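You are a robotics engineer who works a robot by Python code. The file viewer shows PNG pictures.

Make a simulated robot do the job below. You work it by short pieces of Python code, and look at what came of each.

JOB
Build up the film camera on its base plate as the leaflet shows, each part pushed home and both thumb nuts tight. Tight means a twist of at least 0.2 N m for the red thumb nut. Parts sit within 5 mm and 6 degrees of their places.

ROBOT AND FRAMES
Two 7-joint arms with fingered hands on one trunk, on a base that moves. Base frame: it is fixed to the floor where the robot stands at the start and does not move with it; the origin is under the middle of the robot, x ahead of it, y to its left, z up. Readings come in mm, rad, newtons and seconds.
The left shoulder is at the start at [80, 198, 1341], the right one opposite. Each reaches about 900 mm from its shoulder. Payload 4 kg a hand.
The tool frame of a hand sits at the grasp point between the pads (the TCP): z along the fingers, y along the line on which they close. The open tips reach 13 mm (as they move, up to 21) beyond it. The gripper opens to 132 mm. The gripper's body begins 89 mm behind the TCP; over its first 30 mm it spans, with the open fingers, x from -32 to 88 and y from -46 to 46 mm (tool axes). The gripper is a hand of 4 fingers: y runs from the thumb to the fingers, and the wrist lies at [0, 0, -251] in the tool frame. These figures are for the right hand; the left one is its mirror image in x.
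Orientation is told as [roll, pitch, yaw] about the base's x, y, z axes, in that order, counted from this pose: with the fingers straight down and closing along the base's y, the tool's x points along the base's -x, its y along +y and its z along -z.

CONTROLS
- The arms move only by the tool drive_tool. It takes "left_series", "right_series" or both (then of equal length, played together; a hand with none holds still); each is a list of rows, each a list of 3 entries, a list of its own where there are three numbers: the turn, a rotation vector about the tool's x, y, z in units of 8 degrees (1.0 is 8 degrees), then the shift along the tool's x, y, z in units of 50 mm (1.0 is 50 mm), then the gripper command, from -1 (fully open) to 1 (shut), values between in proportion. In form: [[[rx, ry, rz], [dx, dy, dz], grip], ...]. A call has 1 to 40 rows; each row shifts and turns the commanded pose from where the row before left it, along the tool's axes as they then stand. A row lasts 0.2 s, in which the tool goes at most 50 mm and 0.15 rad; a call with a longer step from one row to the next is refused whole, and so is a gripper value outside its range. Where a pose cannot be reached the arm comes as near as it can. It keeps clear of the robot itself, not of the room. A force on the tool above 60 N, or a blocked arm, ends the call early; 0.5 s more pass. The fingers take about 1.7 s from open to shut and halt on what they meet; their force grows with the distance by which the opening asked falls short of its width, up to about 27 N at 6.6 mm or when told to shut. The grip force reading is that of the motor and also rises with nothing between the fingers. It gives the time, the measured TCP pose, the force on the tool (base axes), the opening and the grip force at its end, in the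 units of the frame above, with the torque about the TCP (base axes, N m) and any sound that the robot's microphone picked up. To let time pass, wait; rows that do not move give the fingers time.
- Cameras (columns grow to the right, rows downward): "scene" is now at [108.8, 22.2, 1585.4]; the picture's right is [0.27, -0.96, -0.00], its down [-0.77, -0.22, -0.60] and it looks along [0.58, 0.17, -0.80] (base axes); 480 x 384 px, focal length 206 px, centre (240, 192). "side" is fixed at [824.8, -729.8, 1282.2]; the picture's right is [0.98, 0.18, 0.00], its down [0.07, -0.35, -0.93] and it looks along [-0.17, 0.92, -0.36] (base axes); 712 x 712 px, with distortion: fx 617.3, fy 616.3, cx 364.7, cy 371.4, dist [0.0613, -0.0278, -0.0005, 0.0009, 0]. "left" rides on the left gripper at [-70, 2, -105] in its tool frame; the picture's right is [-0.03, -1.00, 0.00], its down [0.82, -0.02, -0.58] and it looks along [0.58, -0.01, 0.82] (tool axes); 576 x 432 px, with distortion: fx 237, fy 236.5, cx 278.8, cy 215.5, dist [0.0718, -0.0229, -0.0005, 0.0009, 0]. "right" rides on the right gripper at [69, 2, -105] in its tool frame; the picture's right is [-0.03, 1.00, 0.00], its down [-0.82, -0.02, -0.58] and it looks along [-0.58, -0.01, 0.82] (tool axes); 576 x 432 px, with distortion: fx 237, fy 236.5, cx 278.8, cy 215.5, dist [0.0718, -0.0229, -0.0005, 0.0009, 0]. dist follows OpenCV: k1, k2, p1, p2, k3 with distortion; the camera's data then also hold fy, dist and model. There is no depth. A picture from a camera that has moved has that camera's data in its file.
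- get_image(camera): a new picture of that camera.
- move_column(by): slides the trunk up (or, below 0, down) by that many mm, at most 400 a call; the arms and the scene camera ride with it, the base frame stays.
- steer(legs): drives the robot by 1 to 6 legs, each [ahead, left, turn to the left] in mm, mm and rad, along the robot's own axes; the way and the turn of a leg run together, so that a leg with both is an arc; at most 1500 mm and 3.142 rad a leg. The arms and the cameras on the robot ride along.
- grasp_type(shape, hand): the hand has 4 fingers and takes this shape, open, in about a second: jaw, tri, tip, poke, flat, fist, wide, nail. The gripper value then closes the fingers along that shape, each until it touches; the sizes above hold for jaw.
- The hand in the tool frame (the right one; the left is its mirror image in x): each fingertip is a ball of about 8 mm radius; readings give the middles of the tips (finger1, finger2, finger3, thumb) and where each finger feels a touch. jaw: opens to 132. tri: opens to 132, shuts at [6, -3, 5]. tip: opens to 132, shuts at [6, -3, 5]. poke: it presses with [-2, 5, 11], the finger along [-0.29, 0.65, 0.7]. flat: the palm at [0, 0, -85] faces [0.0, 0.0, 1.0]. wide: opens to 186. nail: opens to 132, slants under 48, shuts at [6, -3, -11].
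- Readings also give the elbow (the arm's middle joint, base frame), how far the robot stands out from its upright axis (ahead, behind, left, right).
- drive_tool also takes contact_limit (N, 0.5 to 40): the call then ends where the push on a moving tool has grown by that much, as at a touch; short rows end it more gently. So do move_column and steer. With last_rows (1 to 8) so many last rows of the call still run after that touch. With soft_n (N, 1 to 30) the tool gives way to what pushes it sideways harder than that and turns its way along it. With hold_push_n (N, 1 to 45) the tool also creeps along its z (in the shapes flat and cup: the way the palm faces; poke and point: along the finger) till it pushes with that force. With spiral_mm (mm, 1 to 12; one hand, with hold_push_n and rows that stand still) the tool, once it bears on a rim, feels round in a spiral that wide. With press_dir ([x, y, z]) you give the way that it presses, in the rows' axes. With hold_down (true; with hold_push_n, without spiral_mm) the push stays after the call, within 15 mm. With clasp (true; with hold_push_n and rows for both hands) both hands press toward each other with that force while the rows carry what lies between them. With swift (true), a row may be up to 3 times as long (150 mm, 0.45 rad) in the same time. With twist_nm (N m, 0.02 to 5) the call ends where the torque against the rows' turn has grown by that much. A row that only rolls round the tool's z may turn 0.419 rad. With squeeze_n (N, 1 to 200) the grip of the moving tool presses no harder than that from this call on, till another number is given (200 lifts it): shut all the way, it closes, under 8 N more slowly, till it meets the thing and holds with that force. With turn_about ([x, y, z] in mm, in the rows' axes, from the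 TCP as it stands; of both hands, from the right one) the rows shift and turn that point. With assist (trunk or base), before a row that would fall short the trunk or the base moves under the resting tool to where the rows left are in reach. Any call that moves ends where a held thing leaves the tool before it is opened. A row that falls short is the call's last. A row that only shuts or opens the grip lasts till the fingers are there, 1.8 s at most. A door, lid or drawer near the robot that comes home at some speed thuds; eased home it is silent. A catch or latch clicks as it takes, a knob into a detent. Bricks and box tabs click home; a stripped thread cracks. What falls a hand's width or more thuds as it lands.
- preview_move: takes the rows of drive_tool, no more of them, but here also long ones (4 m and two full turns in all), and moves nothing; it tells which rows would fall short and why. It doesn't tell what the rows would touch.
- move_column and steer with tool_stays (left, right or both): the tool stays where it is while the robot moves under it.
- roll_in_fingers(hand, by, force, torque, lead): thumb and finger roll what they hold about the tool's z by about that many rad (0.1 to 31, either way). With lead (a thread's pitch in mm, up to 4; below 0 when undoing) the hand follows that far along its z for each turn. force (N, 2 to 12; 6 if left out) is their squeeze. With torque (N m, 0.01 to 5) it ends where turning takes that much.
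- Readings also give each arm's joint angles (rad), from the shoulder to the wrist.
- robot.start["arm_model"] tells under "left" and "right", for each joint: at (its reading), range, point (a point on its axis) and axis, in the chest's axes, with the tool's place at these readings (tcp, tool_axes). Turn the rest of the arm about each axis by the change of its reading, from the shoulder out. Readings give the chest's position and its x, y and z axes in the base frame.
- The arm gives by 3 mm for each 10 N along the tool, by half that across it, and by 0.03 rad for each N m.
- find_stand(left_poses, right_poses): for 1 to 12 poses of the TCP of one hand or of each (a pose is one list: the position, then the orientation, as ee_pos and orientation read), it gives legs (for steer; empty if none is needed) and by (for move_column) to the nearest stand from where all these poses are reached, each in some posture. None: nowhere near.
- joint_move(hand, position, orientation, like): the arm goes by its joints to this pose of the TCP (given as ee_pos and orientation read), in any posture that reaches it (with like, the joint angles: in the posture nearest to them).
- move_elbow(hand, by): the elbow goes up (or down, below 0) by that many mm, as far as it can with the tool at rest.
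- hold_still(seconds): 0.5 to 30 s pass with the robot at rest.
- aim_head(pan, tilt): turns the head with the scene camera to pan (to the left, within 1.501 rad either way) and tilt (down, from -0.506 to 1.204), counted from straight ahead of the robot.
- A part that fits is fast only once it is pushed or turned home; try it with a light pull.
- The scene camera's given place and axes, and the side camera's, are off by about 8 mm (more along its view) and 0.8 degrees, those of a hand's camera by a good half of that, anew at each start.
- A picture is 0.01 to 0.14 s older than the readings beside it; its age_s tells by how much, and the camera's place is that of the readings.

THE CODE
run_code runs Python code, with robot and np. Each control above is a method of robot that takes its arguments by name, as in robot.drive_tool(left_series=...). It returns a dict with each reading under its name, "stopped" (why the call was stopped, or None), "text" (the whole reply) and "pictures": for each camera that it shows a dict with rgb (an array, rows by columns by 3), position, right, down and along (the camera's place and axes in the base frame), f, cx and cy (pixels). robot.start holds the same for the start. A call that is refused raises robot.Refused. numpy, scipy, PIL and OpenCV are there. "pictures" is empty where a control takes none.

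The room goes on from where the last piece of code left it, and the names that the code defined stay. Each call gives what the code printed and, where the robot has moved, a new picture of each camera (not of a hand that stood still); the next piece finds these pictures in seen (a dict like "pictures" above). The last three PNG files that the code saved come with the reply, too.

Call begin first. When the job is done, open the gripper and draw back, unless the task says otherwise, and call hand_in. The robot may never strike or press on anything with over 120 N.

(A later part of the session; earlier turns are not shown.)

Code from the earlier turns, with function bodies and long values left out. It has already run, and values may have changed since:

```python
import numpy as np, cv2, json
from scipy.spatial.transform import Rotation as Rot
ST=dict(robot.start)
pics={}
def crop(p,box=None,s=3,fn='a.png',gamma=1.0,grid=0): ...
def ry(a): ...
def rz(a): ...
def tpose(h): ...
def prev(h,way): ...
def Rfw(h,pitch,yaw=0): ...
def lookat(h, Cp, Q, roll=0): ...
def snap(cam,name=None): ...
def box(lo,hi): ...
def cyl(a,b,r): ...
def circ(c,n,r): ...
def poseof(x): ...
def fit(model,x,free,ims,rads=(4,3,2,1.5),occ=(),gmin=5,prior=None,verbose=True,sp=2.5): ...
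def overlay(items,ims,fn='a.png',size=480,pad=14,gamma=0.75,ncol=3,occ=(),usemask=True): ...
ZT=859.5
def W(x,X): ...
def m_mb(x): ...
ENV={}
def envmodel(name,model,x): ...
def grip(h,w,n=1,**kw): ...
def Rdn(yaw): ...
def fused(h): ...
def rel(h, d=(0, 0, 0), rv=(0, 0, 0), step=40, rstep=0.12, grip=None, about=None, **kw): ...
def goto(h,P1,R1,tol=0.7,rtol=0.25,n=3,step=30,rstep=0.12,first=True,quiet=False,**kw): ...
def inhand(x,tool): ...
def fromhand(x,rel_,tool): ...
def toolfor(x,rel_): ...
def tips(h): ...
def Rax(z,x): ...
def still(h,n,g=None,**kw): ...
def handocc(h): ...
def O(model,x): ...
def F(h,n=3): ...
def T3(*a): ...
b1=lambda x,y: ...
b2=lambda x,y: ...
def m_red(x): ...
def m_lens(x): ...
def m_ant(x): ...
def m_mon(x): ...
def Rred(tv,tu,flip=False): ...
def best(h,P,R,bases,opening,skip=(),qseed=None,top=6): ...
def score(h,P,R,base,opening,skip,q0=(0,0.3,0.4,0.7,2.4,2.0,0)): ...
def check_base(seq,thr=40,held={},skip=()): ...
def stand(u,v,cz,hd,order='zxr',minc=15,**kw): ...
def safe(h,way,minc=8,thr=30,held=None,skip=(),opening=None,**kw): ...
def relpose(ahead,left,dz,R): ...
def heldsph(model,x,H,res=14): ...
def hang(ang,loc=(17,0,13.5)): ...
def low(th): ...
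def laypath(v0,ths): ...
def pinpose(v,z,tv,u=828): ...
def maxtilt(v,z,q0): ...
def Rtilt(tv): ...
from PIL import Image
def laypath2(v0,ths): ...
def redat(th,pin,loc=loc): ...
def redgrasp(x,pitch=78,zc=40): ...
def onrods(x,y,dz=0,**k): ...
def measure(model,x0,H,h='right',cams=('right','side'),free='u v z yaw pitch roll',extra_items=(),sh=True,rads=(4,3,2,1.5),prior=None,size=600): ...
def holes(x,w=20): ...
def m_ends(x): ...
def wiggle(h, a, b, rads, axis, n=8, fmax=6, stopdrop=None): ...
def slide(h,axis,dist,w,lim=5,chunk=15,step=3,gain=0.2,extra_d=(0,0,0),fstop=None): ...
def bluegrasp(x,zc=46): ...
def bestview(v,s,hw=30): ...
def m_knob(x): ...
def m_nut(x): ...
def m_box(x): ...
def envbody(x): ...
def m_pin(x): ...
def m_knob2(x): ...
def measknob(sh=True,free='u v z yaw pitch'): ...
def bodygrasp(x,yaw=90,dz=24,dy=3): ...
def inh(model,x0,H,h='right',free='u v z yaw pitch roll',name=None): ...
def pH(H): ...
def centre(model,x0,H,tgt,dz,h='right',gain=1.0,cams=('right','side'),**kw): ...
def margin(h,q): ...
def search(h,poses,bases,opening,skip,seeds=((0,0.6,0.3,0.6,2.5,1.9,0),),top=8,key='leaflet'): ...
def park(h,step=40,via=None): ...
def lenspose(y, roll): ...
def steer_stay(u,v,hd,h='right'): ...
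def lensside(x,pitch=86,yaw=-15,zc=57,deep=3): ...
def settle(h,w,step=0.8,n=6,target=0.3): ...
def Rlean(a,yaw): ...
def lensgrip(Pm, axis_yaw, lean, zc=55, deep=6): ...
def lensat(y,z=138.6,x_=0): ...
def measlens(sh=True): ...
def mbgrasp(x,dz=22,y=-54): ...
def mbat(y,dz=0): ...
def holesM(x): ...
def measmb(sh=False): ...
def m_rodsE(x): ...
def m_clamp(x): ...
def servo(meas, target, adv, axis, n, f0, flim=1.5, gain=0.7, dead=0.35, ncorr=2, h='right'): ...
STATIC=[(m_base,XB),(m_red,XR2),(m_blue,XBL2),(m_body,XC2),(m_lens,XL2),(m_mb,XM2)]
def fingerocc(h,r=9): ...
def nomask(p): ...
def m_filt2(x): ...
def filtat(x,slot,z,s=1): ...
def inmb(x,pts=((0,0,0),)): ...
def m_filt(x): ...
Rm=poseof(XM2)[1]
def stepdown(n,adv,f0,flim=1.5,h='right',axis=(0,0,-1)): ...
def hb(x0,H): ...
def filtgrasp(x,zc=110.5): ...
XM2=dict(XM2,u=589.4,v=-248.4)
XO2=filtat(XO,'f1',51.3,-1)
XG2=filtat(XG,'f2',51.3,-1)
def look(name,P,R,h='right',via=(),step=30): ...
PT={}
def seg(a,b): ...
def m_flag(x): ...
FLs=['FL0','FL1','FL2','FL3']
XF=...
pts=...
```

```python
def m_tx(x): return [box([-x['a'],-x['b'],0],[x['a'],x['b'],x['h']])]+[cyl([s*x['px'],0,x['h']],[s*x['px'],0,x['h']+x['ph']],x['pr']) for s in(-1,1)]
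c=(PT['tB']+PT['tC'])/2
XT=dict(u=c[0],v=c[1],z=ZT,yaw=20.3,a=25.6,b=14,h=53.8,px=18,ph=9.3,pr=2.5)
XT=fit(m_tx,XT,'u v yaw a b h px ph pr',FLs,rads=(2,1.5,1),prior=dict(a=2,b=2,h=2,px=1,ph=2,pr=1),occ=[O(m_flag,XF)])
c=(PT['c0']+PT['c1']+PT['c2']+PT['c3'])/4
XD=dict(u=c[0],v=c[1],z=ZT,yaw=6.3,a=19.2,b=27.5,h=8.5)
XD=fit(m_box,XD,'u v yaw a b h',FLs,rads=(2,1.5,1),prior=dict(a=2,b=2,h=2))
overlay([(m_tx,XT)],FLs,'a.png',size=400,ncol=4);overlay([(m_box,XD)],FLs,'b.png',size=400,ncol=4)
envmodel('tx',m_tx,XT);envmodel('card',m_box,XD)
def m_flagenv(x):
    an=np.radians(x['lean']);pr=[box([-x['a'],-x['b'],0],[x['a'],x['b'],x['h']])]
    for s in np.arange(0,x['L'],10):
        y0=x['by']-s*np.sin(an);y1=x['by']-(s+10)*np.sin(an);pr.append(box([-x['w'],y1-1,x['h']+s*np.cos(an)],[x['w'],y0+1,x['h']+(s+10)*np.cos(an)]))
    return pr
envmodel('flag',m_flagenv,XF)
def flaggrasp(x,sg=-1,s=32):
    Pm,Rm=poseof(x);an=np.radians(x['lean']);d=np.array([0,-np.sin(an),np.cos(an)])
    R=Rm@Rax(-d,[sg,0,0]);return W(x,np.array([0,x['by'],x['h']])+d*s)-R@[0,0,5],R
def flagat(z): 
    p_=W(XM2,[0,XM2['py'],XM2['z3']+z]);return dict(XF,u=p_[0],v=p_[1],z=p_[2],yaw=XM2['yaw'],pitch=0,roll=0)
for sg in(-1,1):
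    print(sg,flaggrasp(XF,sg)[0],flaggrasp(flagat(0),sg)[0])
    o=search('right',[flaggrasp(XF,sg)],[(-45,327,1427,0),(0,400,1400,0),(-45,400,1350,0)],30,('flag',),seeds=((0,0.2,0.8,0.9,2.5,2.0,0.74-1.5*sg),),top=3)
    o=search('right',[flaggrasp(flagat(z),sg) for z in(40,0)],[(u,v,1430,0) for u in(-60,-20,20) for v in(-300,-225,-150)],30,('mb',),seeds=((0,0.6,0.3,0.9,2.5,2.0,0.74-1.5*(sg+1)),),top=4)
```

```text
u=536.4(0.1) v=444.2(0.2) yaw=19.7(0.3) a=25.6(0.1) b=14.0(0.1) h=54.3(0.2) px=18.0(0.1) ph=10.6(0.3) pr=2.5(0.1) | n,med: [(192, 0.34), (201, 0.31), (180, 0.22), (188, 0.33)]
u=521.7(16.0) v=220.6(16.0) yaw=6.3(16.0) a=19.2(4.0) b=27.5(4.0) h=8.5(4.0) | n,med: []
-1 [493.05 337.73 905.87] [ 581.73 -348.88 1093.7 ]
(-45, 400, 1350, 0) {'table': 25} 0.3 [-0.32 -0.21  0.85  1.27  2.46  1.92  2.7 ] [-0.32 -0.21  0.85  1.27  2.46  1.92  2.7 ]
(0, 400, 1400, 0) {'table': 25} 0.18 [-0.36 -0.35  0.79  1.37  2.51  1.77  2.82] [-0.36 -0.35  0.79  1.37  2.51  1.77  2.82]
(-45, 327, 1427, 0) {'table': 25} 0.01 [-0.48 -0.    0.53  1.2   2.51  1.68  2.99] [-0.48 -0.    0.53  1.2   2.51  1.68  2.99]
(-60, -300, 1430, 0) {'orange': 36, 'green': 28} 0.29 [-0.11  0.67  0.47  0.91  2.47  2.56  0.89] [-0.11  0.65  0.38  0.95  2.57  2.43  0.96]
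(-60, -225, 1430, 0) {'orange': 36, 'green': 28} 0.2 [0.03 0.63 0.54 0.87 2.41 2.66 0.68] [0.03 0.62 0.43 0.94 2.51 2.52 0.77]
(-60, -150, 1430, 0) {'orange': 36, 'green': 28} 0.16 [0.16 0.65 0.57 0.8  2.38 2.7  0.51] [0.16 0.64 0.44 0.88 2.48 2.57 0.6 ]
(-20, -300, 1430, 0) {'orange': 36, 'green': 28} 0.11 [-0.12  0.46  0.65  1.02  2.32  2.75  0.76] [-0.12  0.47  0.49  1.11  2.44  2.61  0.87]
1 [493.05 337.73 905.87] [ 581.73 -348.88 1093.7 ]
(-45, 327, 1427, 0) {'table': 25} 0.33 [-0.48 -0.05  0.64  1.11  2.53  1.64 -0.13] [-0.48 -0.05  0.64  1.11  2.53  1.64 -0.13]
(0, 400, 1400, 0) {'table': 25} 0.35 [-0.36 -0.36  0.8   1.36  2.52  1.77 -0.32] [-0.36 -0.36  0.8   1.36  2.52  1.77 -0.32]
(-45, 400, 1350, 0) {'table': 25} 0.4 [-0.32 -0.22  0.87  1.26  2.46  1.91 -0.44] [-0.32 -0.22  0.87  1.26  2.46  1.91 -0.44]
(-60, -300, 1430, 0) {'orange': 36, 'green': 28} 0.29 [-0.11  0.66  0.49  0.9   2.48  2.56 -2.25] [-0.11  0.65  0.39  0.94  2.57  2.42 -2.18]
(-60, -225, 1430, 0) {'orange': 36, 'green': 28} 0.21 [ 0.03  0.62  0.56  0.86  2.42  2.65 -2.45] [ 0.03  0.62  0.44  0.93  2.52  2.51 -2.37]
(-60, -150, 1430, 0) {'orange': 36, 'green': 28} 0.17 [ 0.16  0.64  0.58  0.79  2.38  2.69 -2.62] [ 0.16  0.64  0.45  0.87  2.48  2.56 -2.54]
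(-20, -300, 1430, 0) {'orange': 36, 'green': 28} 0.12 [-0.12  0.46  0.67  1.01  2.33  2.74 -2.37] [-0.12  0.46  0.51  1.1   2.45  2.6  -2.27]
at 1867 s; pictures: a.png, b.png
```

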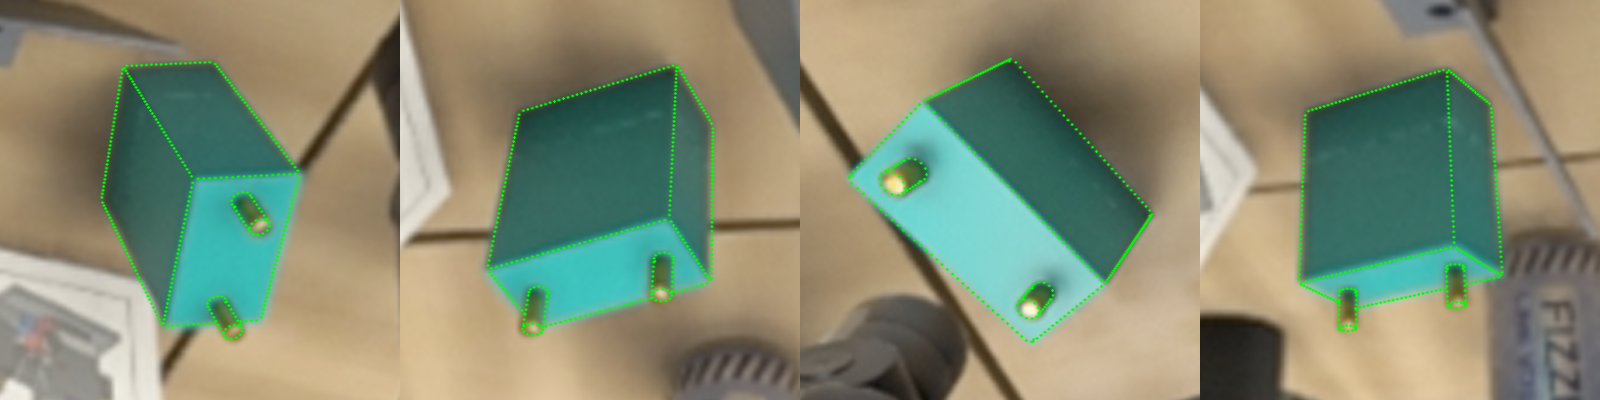

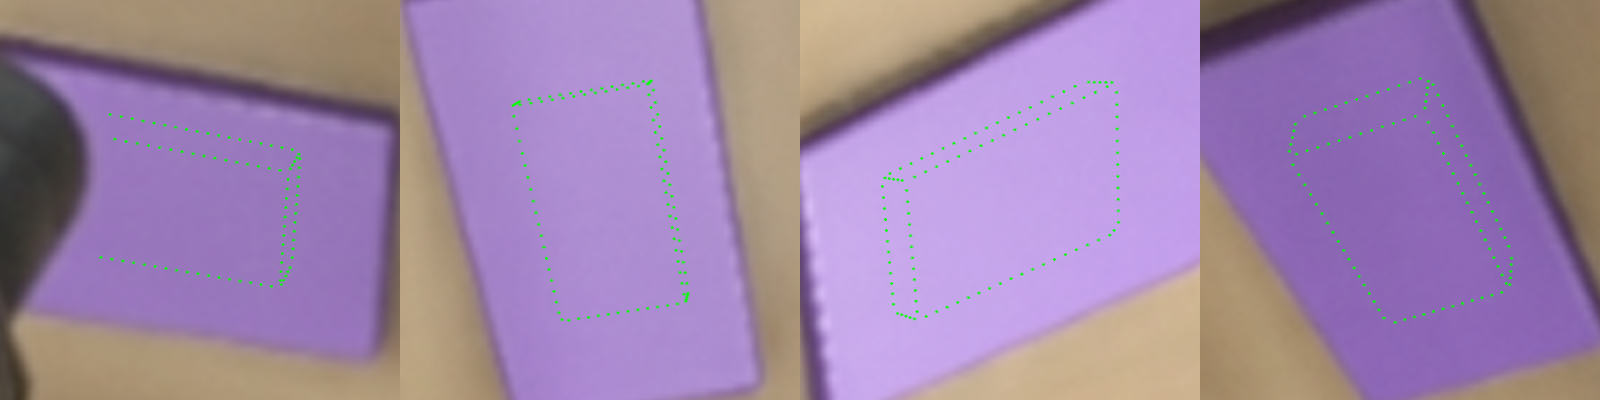

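```python
XD=dict(XD,a=38.4,b=55)
XD=fit(m_box,XD,'u v yaw a b h',FLs,rads=(2,1.5,1),prior=dict(a=2,b=2,h=2));envmodel('card',m_box,XD)
overlay([(m_box,XD)],FLs,'b.png',size=400,ncol=4)
Pg,Rg=flaggrasp(XF,1)
grip('right',34,n=1,quiet=True)
safe('right',[([470,270,990],Rdn(90)),(Pg-Rg[:,2]*60,Rg)],step=25,quiet=True)
goto('right',Pg-Rg[:,2]*45,Rg,n=1,step=10)
p=snap('right','FL4');x=fit(m_flag,XF,'u v yaw',[p],rads=(2,1.5,1));overlay([(m_flag,XF)],[p],'a.png',size=700)
```

```text
u=522.1(0.1) v=220.7(0.1) yaw=7.1(0.2) a=39.5(0.1) b=55.0(0.2) h=8.7(0.2) | n,med: [(85, 0.27), (106, 0.38), (105, 0.24), (115, 0.2)]
check right IKfail [] near {} q_end [-0.5  -0.23  0.95  1.09  2.46  1.78 -0.18]
right at [478.44 335.47 947.27] err [-0.52  0.31  0.93] [-0.05  0.12 -0.05] F [-0.51  0.04 -0.2 ] q [-0.5  -0.21  0.9   1.08  2.48  1.73 -0.16] chestz 1433.4
u=514.7(0.1) v=340.6(0.1) yaw=-83.0(0.1) | n,med: [(271, 0.38)]
at 1874 s; pictures: scene, right, side, b.png, a.png
```

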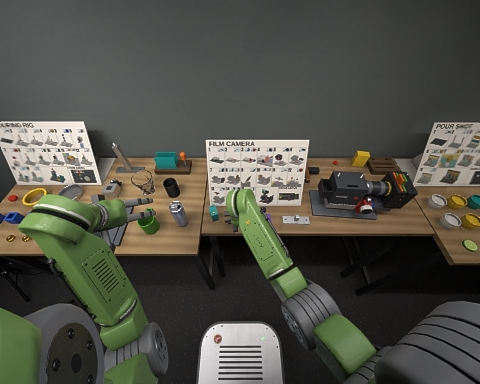

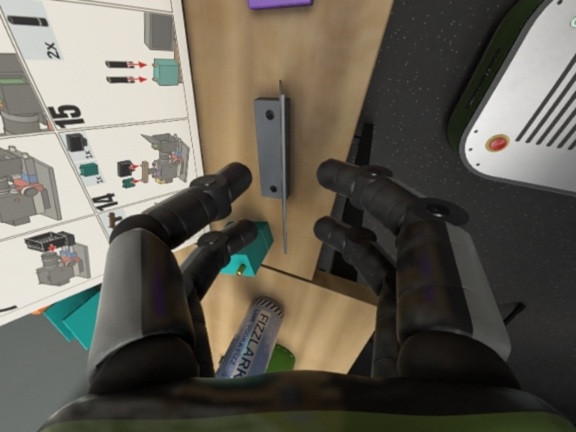

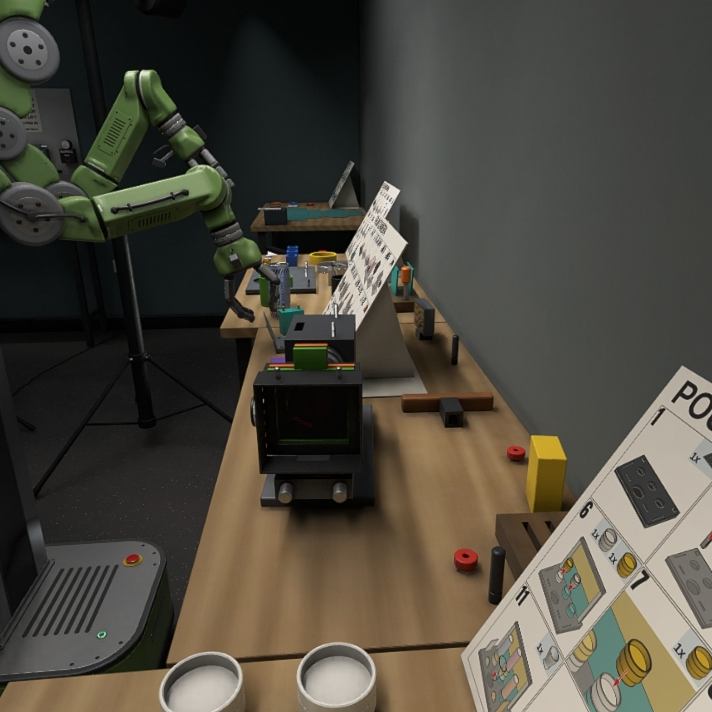

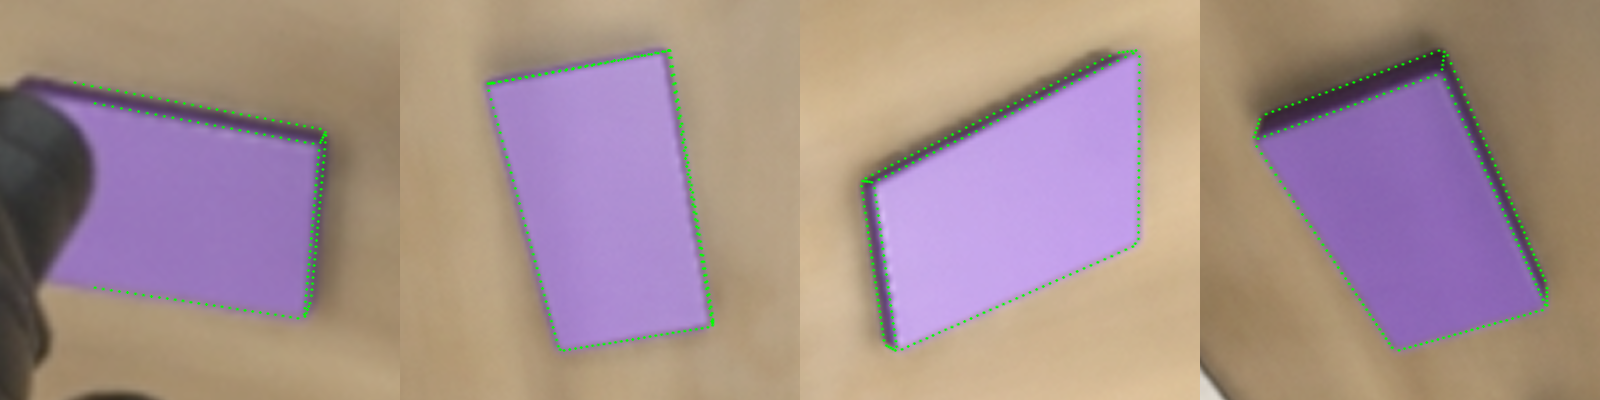

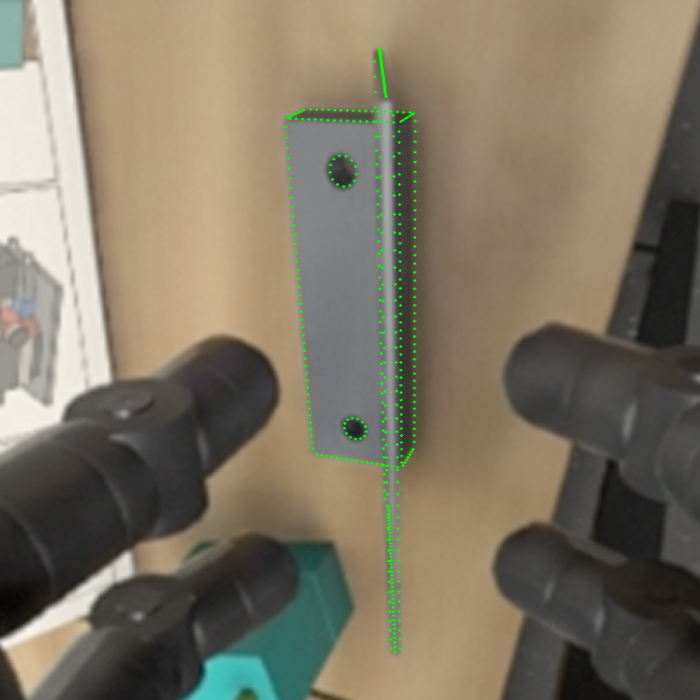

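```python
goto('right',Pg,Rg,n=1,step=6,contact_limit=3)
grip('right',10,n=2,quiet=True);tips('right')
grip('right',None,n=2,squeeze_n=6,quiet=True);tips('right');print(F('right'))
grip('right',None,n=2,squeeze_n=16,quiet=True);tips('right');print(F('right'))
HF=inhand(XF,fused('right'))
rel('right',[0,0,15],step=4,quiet=True);still('right',4,quiet=True);tips('right');print(F('right'))
H1=inh(m_flag,XF,HF,name='FL5');print(HF[0],H1[0],np.degrees(Rot.from_matrix(H1[1]@HF[1].T).as_rotvec()))
overlay([(m_flag,fromhand(XF,H1,pics['FL5']['tool']))],['FL5'],'a.png',size=700)
```

```text
right at [493.31 338.39 906.79] err [-0.26 -0.66 -0.92] [ 0.03 -0.06 -0.04] F [ 0.45 -0.23  0.3 ] q [-0.49 -0.1   0.77  0.98  2.55  1.58 -0.1 ] chestz 1433.4
tips [[17.7, 13.0, 4.9], [-18.5, 12.9, 5.4], [-18.2, -13.5, 5.9], [17.8, -13.0, 5.4]] touch None
tips [[17.6, 7.5, 5.2], [-18.8, 6.7, 4.8], [-18.4, -5.8, 4.1], [17.3, -6.6, 5.2]] touch [[18.5, 0.9, 5.3], [-18.4, 1.0, 5.6], [-18.1, -1.2, 5.1], [17.6, -1.2, 5.1]]
[-0.25  0.13 -0.05]
tips [[18.3, 5.4, 4.0], [-18.0, 6.7, 4.6], [-18.4, -5.8, 4.1], [17.0, -5.9, 4.1]] touch [[17.8, 1.6, 3.9], [-18.7, 1.4, 5.1], [-17.9, -0.9, 4.8], [17.8, -1.0, 4.1]]
[ 0.59 -0.08  0.2 ]
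tips [[18.3, 5.4, 4.0], [-18.0, 6.7, 4.6], [-18.4, -5.8, 4.1], [17.0, -5.9, 4.1]] touch [[17.9, 0.7, 4.2], [-17.9, 0.8, 4.2], [-17.8, -1.1, 5.0], [18.1, -0.8, 4.2]]
[ 0.11  0.12 -0.73]
[ 0.6  -3.94 51.55] [ 0.47 -4.99 50.53] [ 0.97 -0.06  0.68]
at 1885 s; pictures: scene, right, side, a.png
```

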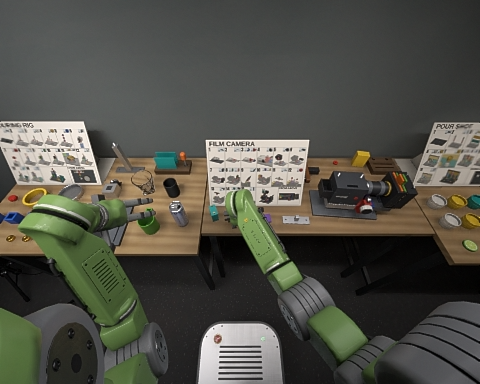

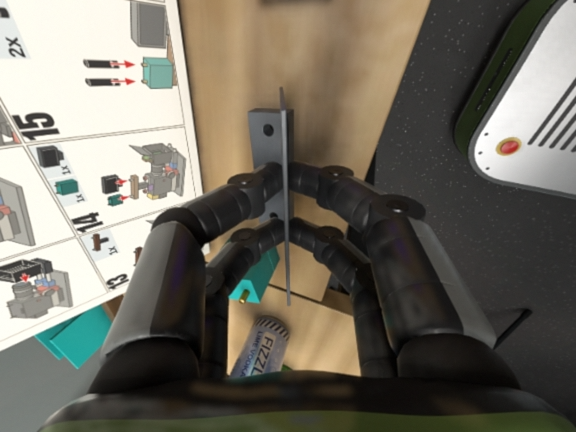

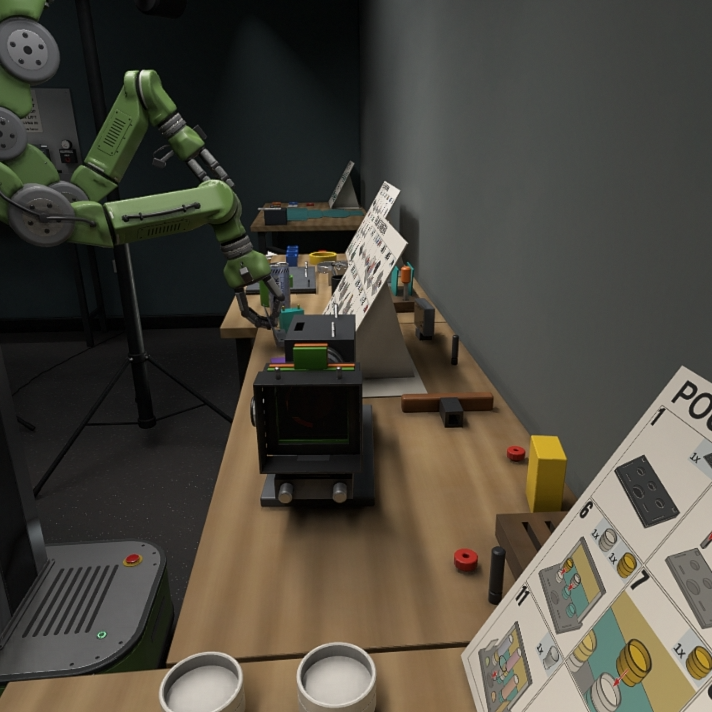

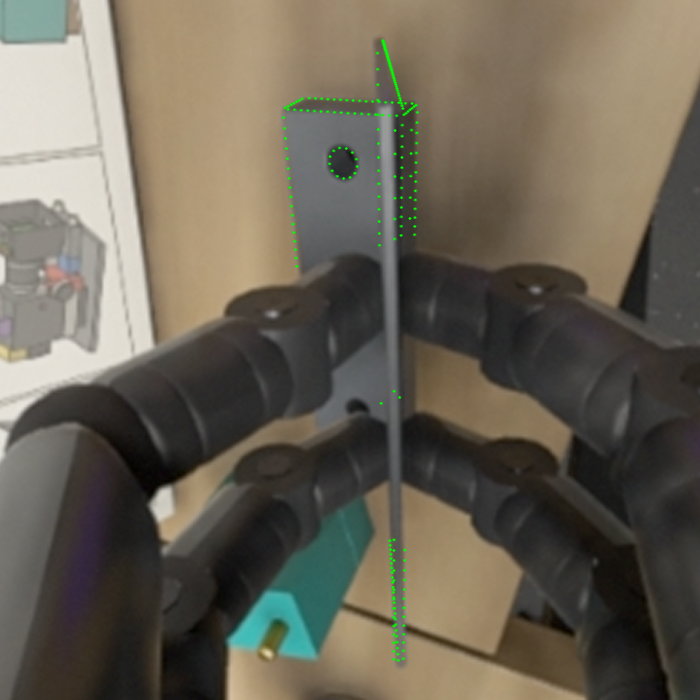

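```python
HF=H1;ENV.pop('flag')
hs=heldsph(m_flagenv,XF,HF)
P,R=tpose('right')
safe('right',[(P+[0,0,50],R),([470,250,1090],rz(20)@R)],held=hs,step=20,quiet=True)
stand(-60,-300,1430,0,'x',held={'right':hs});tips('right')
Pa,Ra=toolfor(flagat(30),HF);print(Pa)
way=[([540,-390,1125],rz(-30)@Ra),(Pa+[0,-15,0],Ra),(Pa,Ra)]
safe('right',way,held=hs,step=15,rstep=0.08,quiet=True)
goto('right',Pa,Ra,n=1,first=False);tips('right')
STATIC+=[(m_filt,XO2),(m_filt,XG2)]
x,ims=measure(m_flag,XF,HF,extra_items=[(m_mb,XM2)],rads=(3,2,1.5,1))
def flagerr(x): return inmb(x,[(-32,0,0),(32,0,0)])-[[-32,XM2['py'],XM2['z3']],[32,XM2['py'],XM2['z3']]]
print(flagerr(x))
```

```text
check right IKfail [] near {'table': (28, 0, 'held')} q_end [-0.22 -0.42  1.33  1.19  2.46  2.19 -0.99]
base check {('right', 'mb'): 24, ('right', 'orange'): 36, ('right', 'green'): 36}
stand (array([ -50.51, -297.25,    0.  ]), np.float64(0.630253574643903)) 1432.7
tips [[18.3, 5.4, 4.0], [-18.2, 6.5, 5.7], [-18.4, -5.8, 4.1], [17.0, -5.9, 4.1]] touch [[18.2, 1.3, 3.6], [-18.2, 1.1, 4.8], [-17.9, -0.3, 4.5], [18.3, -1.3, 4.1]]
[ 581.34 -348.7  1123.56]
check right IKfail [] near {'mb': (18, 1, 'held'), 'orange': (28, 2, 'held'), 'green': (18, 2, 'held')} q_end [-0.11  0.47  1.04  0.35  2.67  2.23 -2.09]
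right at [ 583.03 -348.73 1124.44] err [-1.69  0.04 -0.88] [-0.2  -0.12 -0.15] F [-0.25 -0.14 -0.2 ] q [-0.1   0.47  1.04  0.36  2.67  2.25 -2.11] chestz 1432.4
tips [[18.3, 5.4, 4.0], [-18.2, 6.5, 5.7], [-18.4, -5.8, 4.1], [17.0, -5.9, 4.1]] touch None
u=584.8(0.1) v=-327.6(0.2) z=1078.0(0.2) yaw=-4.2(0.1) pitch=-0.1(0.2) roll=-0.9(0.1) | n,med: [(150, 0.33), (205, 0.26)]
[[ 1.26  0.04 30.51]
 [ 1.26  0.51 30.84]]
at 1896 s; pictures: scene, right, left, side, a.png
```

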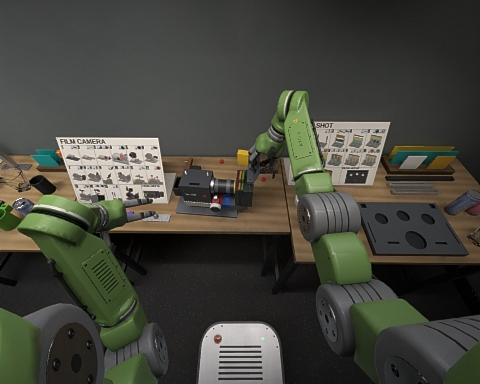

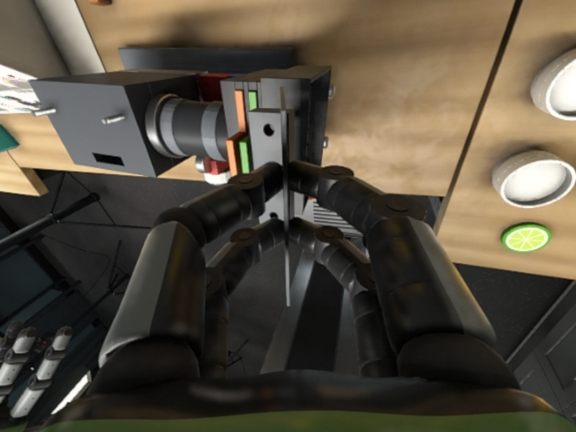

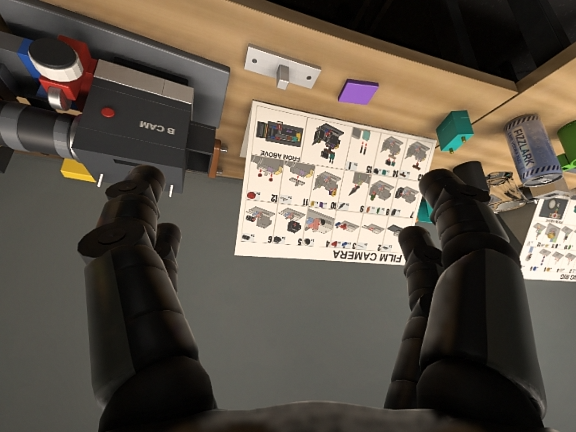

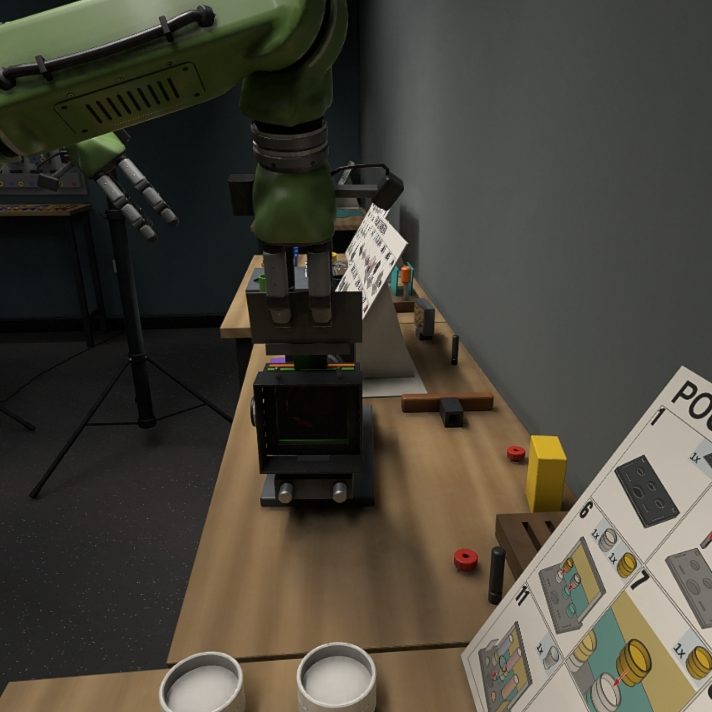

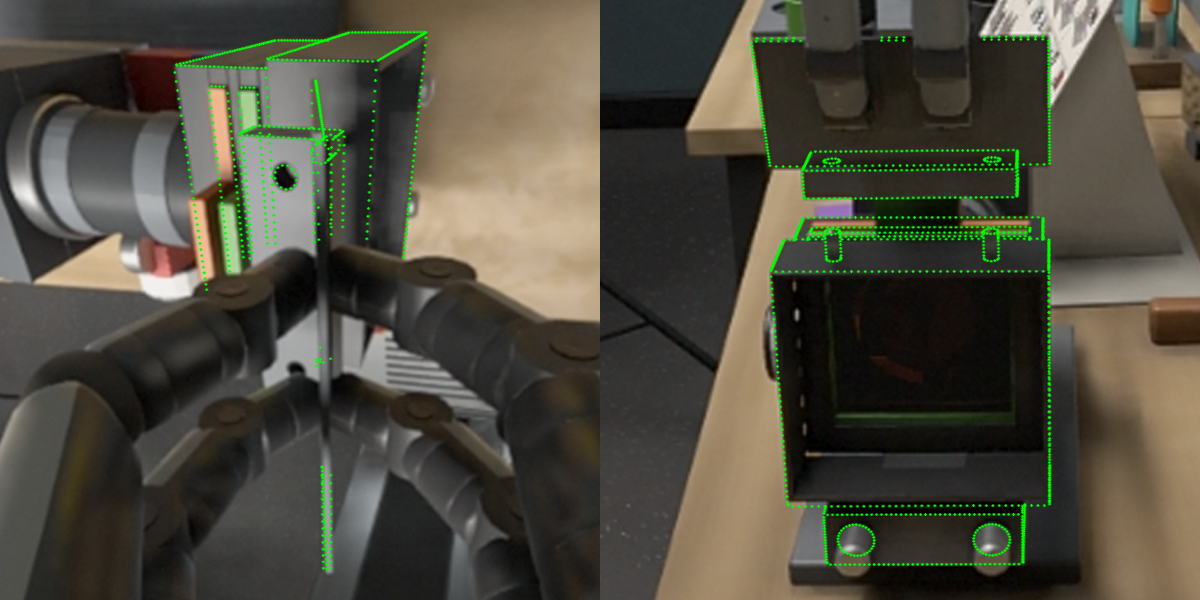

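```python
Pl,Rl=lookat('left',[362,-290,1090],[585,-327,1060],0);print(Pl)
way=[([430,-120,1120],Rfw('left',50,-10)),(Pl,Rl)]
prev('left',way)
safe('left',way,step=30,quiet=True);still('left',2,quiet=True)
HF=inhand(x,ims[0]['tool'])
x,ims=measure(m_flag,XF,HF,cams=('right','side','left'),extra_items=[(m_mb,XM2)],rads=(2,1.5,1),size=520);print(flagerr(x))
crop(ims[2],(220,160,340,260),8,'b.png',gamma=0.6,grid=10)
```

```text
[ 483.82 -309.55 1071.3 ]
every row is in reach
left fingertips at the last pose, as now bent (base frame): [[550.0, -241.0, 1056.0], [574.0, -238.0, 1083.0], [559.0, -91.0, 1079.0], [535.0, -94.0, 1053.0]]
check left IKfail [] near {} q_end [-0.58 -0.08  0.26  1.97  2.38  1.63  1.43]
u=584.5(0.1) v=-329.2(0.1) z=1078.0(0.1) yaw=-4.1(0.1) pitch=-0.2(0.2) roll=-1.0(0.1) | n,med: [(151, 0.41), (210, 0.38), (163, 0.38)]
[[ 1.1  -1.59 30.53]
 [ 1.1  -0.98 30.9 ]]
at 1901 s; pictures: scene, left, side, a.png, b.png
```

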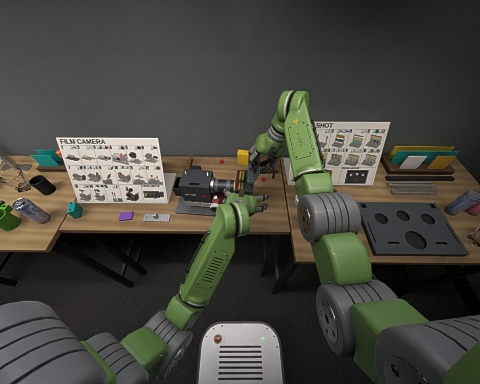

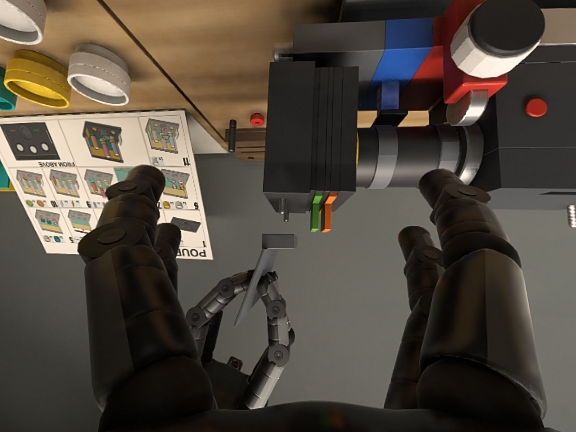

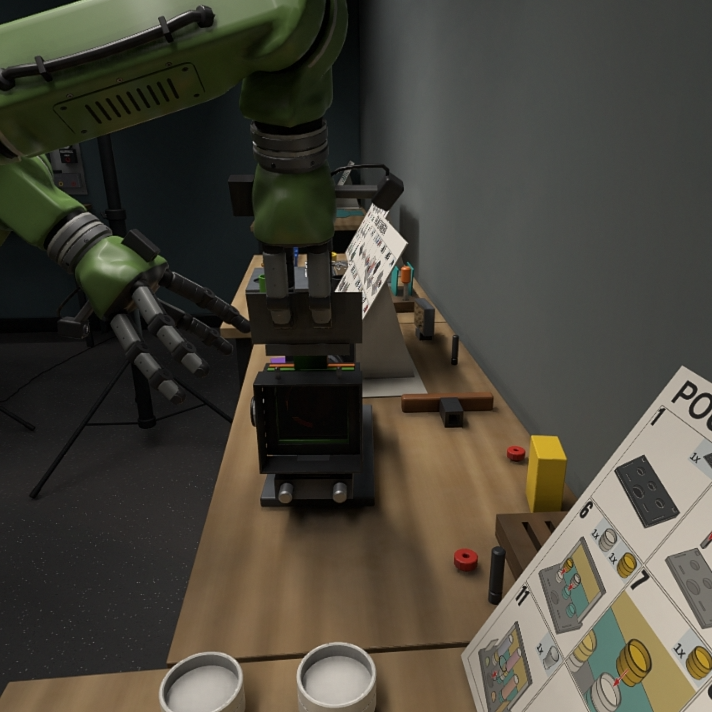

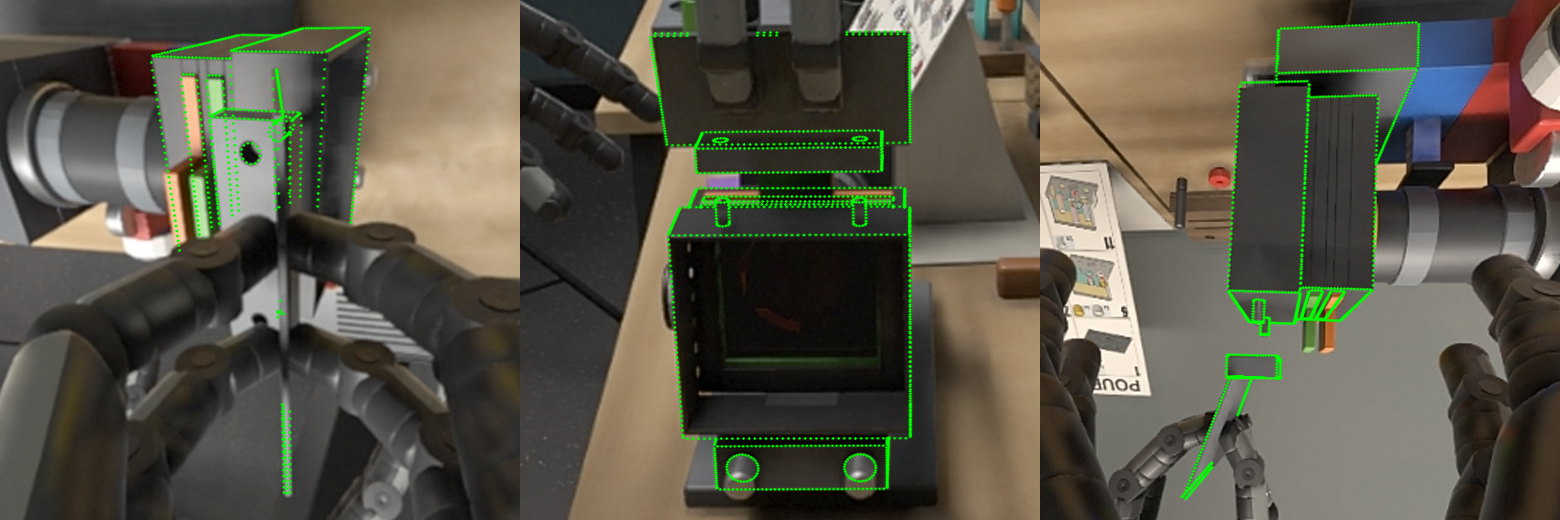

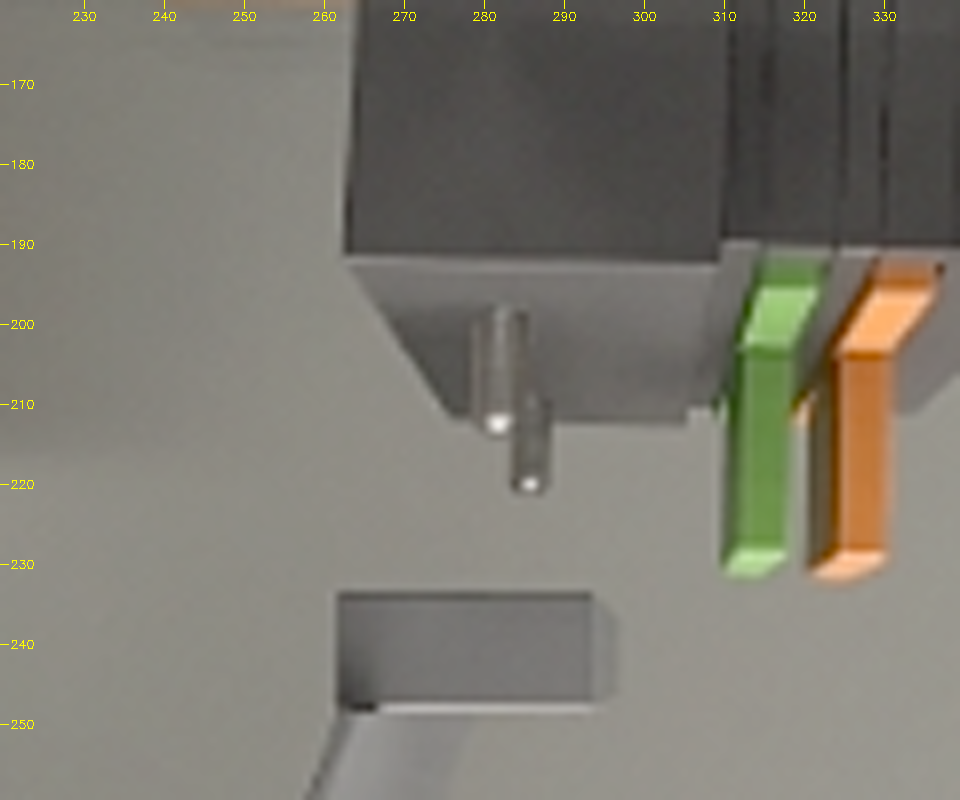

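```python
def m_pins(x): return [('sil',np.array([s*x['px'],x['py'],x['z3']+1]),np.array([s*x['px'],x['py'],x['z3']+x['ph']-2.5]),x['pr']) for s in(-1,1)]
def flagmeas(sh=True):
    global HF
    x,ims=measure(m_flag,XF,HF,cams=('right','side','left'),rads=(2,1.5,1),sh=False)
    xl=fit(m_flag,x,'v',[ims[2]],rads=(2,1.5,1),verbose=False);xs=fit(m_flag,x,'u',[ims[1]],rads=(1.5,1),verbose=False,occ=[handocc('right')])
    pl=fit(m_pins,dict(XM2,pr=2.8),'v pr',[ims[2]],rads=(1.5,1),verbose=False,gmin=2,prior=dict(v=1,pr=.3));ps=fit(m_pins,dict(XM2,pr=2.8),'u',[ims[1]],rads=(1.5,1),verbose=False,gmin=2,prior=dict(u=1))
    print('joint',flagerr(x).round(2).tolist(),'| left y',flagerr(xl)[:,1].round(2),'pin dv %.2f r %.2f'%(pl['v']-XM2['v'],pl['pr']),'| side x',flagerr(xs)[:,0].round(2),'pin du %.2f'%(ps['u']-XM2['u']))
    crop(ims[2],(240,180,340,260),8,'b.png',gamma=0.6,grid=10);crop(ims[1],(250,335,375,395),9,'c.png',gamma=0.5,grid=10)
    return x,ims
x,ims=flagmeas()
rel('right',Rm@[-1.1,1.8,-15],rv=Rm@[1.0,0.2,-0.4],about=W(x,[0,0,0]),step=3,quiet=True);still('right',2,quiet=True)
x,ims=flagmeas()
```

```text
u=584.4(0.1) v=-329.2(0.1) z=1078.0(0.1) yaw=-4.0(0.1) pitch=-0.1(0.2) roll=-1.0(0.1) | n,med: [(152, 0.39), (206, 0.36), (160, 0.37)]
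joint [[1.05, -1.62, 30.53], [1.05, -0.94, 30.85]] | left y [-2.01 -1.32] pin dv 0.12 r 2.88 | side x [1.18 1.17] pin du -0.04
u=583.4(0.2) v=-326.2(0.1) z=1062.1(0.1) yaw=-4.8(0.2) pitch=0.1(0.2) roll=0.1(0.1) | n,med: [(133, 0.34), (206, 0.4), (182, 0.43)]
joint [[-0.2, 1.55, 14.72], [-0.2, 1.35, 14.81]] | left y [1.92 1.72] pin dv 0.16 r 2.94 | side x [-0.29 -0.29] pin du -0.47
at 1903 s; pictures: scene, right, side, b.png, c.png
```

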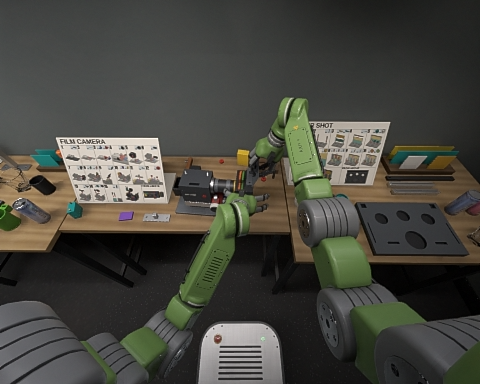

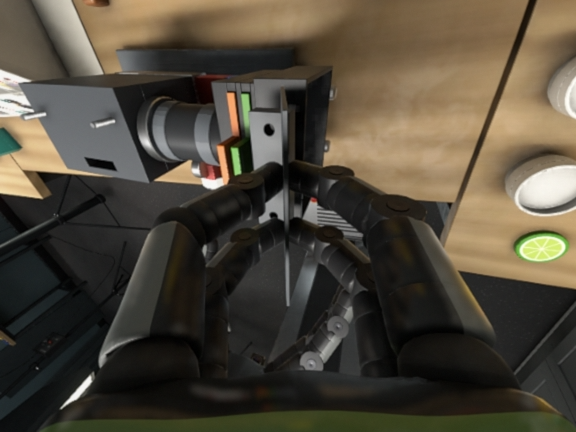

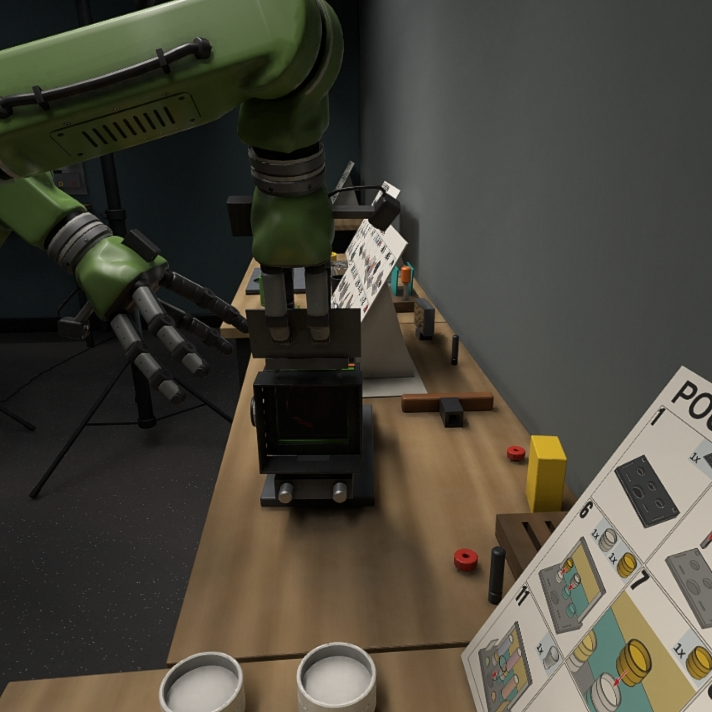

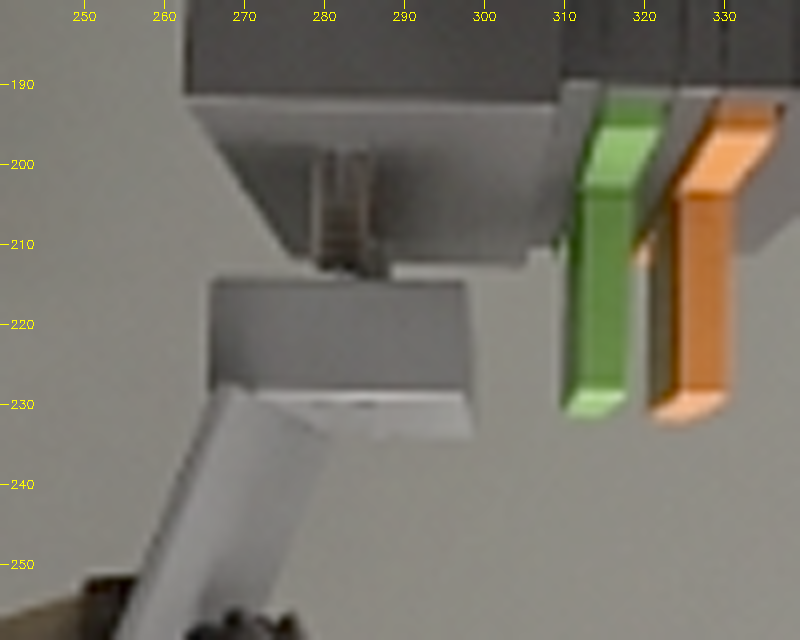

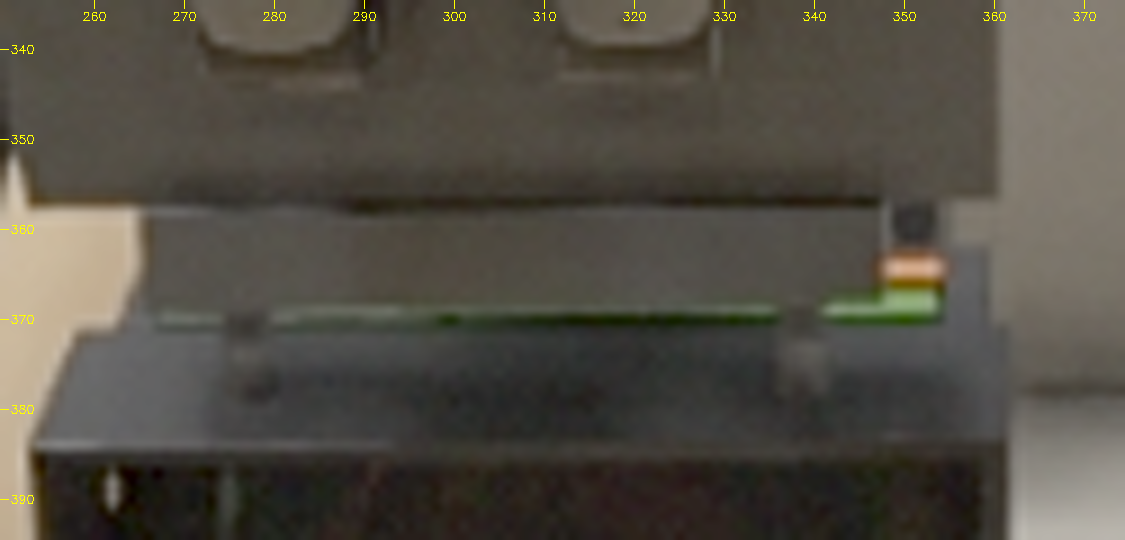

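```python
x2=fit(m_flag,dict(x,v=x['v']-1.6),'v z roll',[ims[2]],rads=(2,1.5,1));print(flagerr(x2))
overlay([(m_flag,x2),(m_pins,dict(XM2,pr=2.9))],[ims[2],ims[0]],'a.png',size=800,pad=5)
x3=fit(m_flag,x2,'u v z yaw pitch roll',ims,rads=(1.5,1),occ=[handocc('right')]);print(flagerr(x3))
```

```text
v=-326.1(0.3) z=1062.2(0.2) roll=1.3(0.3) | n,med: [(201, 0.36)]
[[-0.2   1.57 14.76]
 [-0.2   1.37 14.85]]
u=583.3(0.2) v=-326.2(0.1) z=1062.2(0.2) yaw=-4.3(0.1) pitch=0.2(0.2) roll=1.3(0.2) | n,med: [(127, 0.33), (199, 0.35), (186, 0.35)]
[[-0.25  1.25 14.85]
 [-0.25  1.54 14.81]]
at 1903 s; pictures: a.png
```

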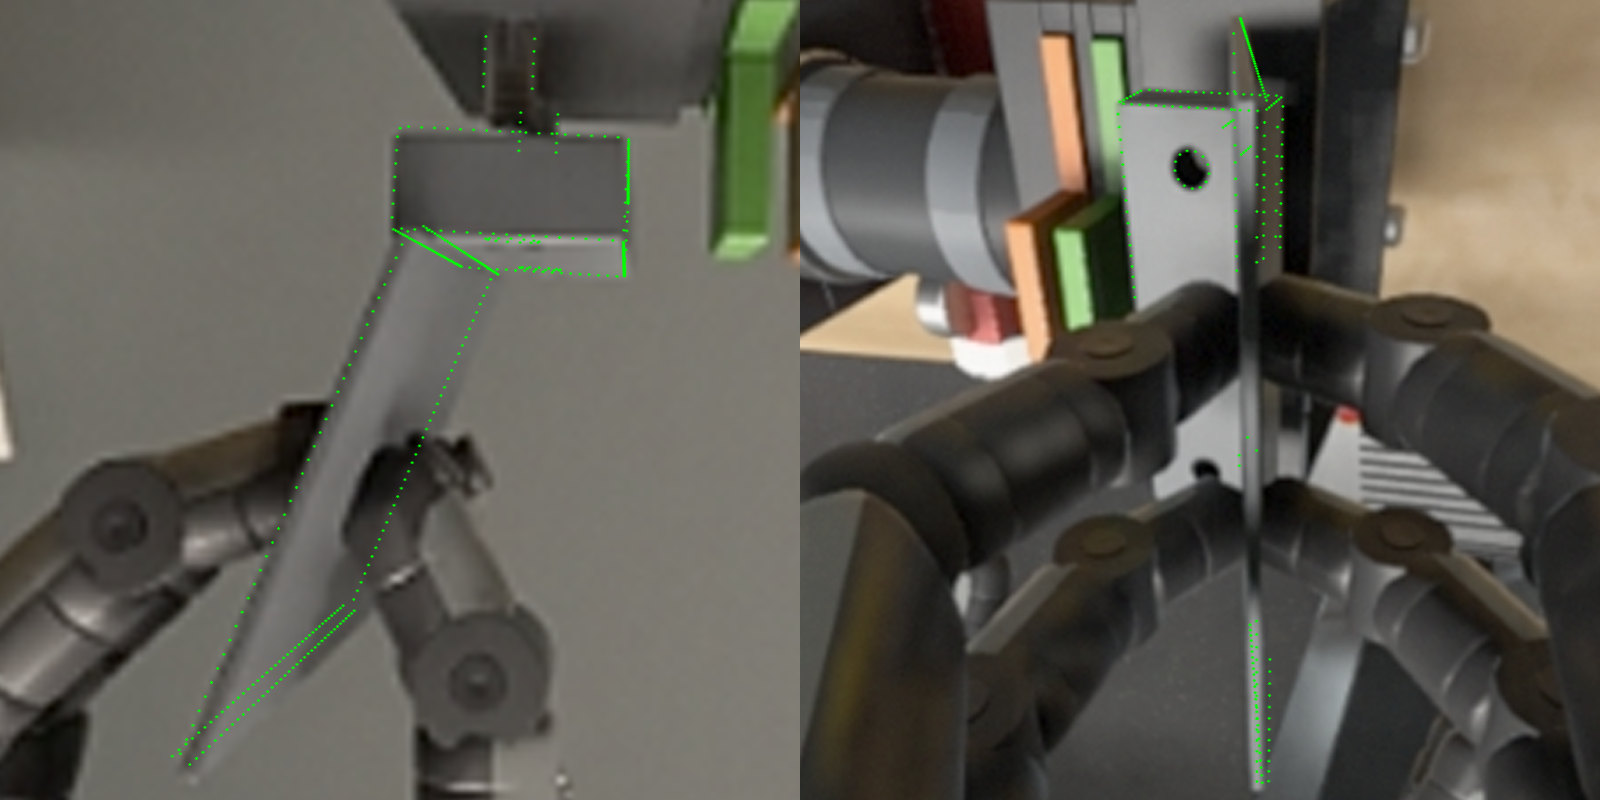

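```python
ST.pop('heard',None)
rel('right',Rm@[0,-0.5,-1],rv=Rm@[0.9,0,0],about=W(x,[0,0,0]),quiet=True);f0=F('right')
p=snap('left');c1=crop(p,(250,185,330,245),8,None,gamma=0.6,grid=10)
ok=stepdown(9,1.5,f0,1.5)
p=snap('left');c2=crop(p,(250,185,330,245),8,None,gamma=0.6,grid=10);Image.fromarray(np.hstack([c1,c2])).save('b.png')
print(flagerr(hb(XF,HF)),ST.get('heard'))
p=snap('right');crop(p,(220,70,340,180),6,'c.png',gamma=0.7)
```

```text
adv 2.1 F [-0.2   0.03 -0.04] 
  adv 3.3 F [-0.    0.29  0.31] 
  adv 4.5 F [-0.03  0.05  0.4 ] 
  adv 6.4 F [-0.02 -0.04  0.31] 
  adv 7.0 F [0.13 0.2  0.32] 
  adv 9.4 F [-0.08  0.25  0.45] 
  adv 10.9 F [-0.14 -0.01  0.35] 
  adv 12.4 F [-0.03  0.28  0.04] 
  adv 13.1 F [0.05 0.33 0.39] 
[[-0.76 -0.15  1.36]
 [-0.77 -0.25  1.69]] None
at 1917 s; pictures: scene, right, side, b.png, c.png
```

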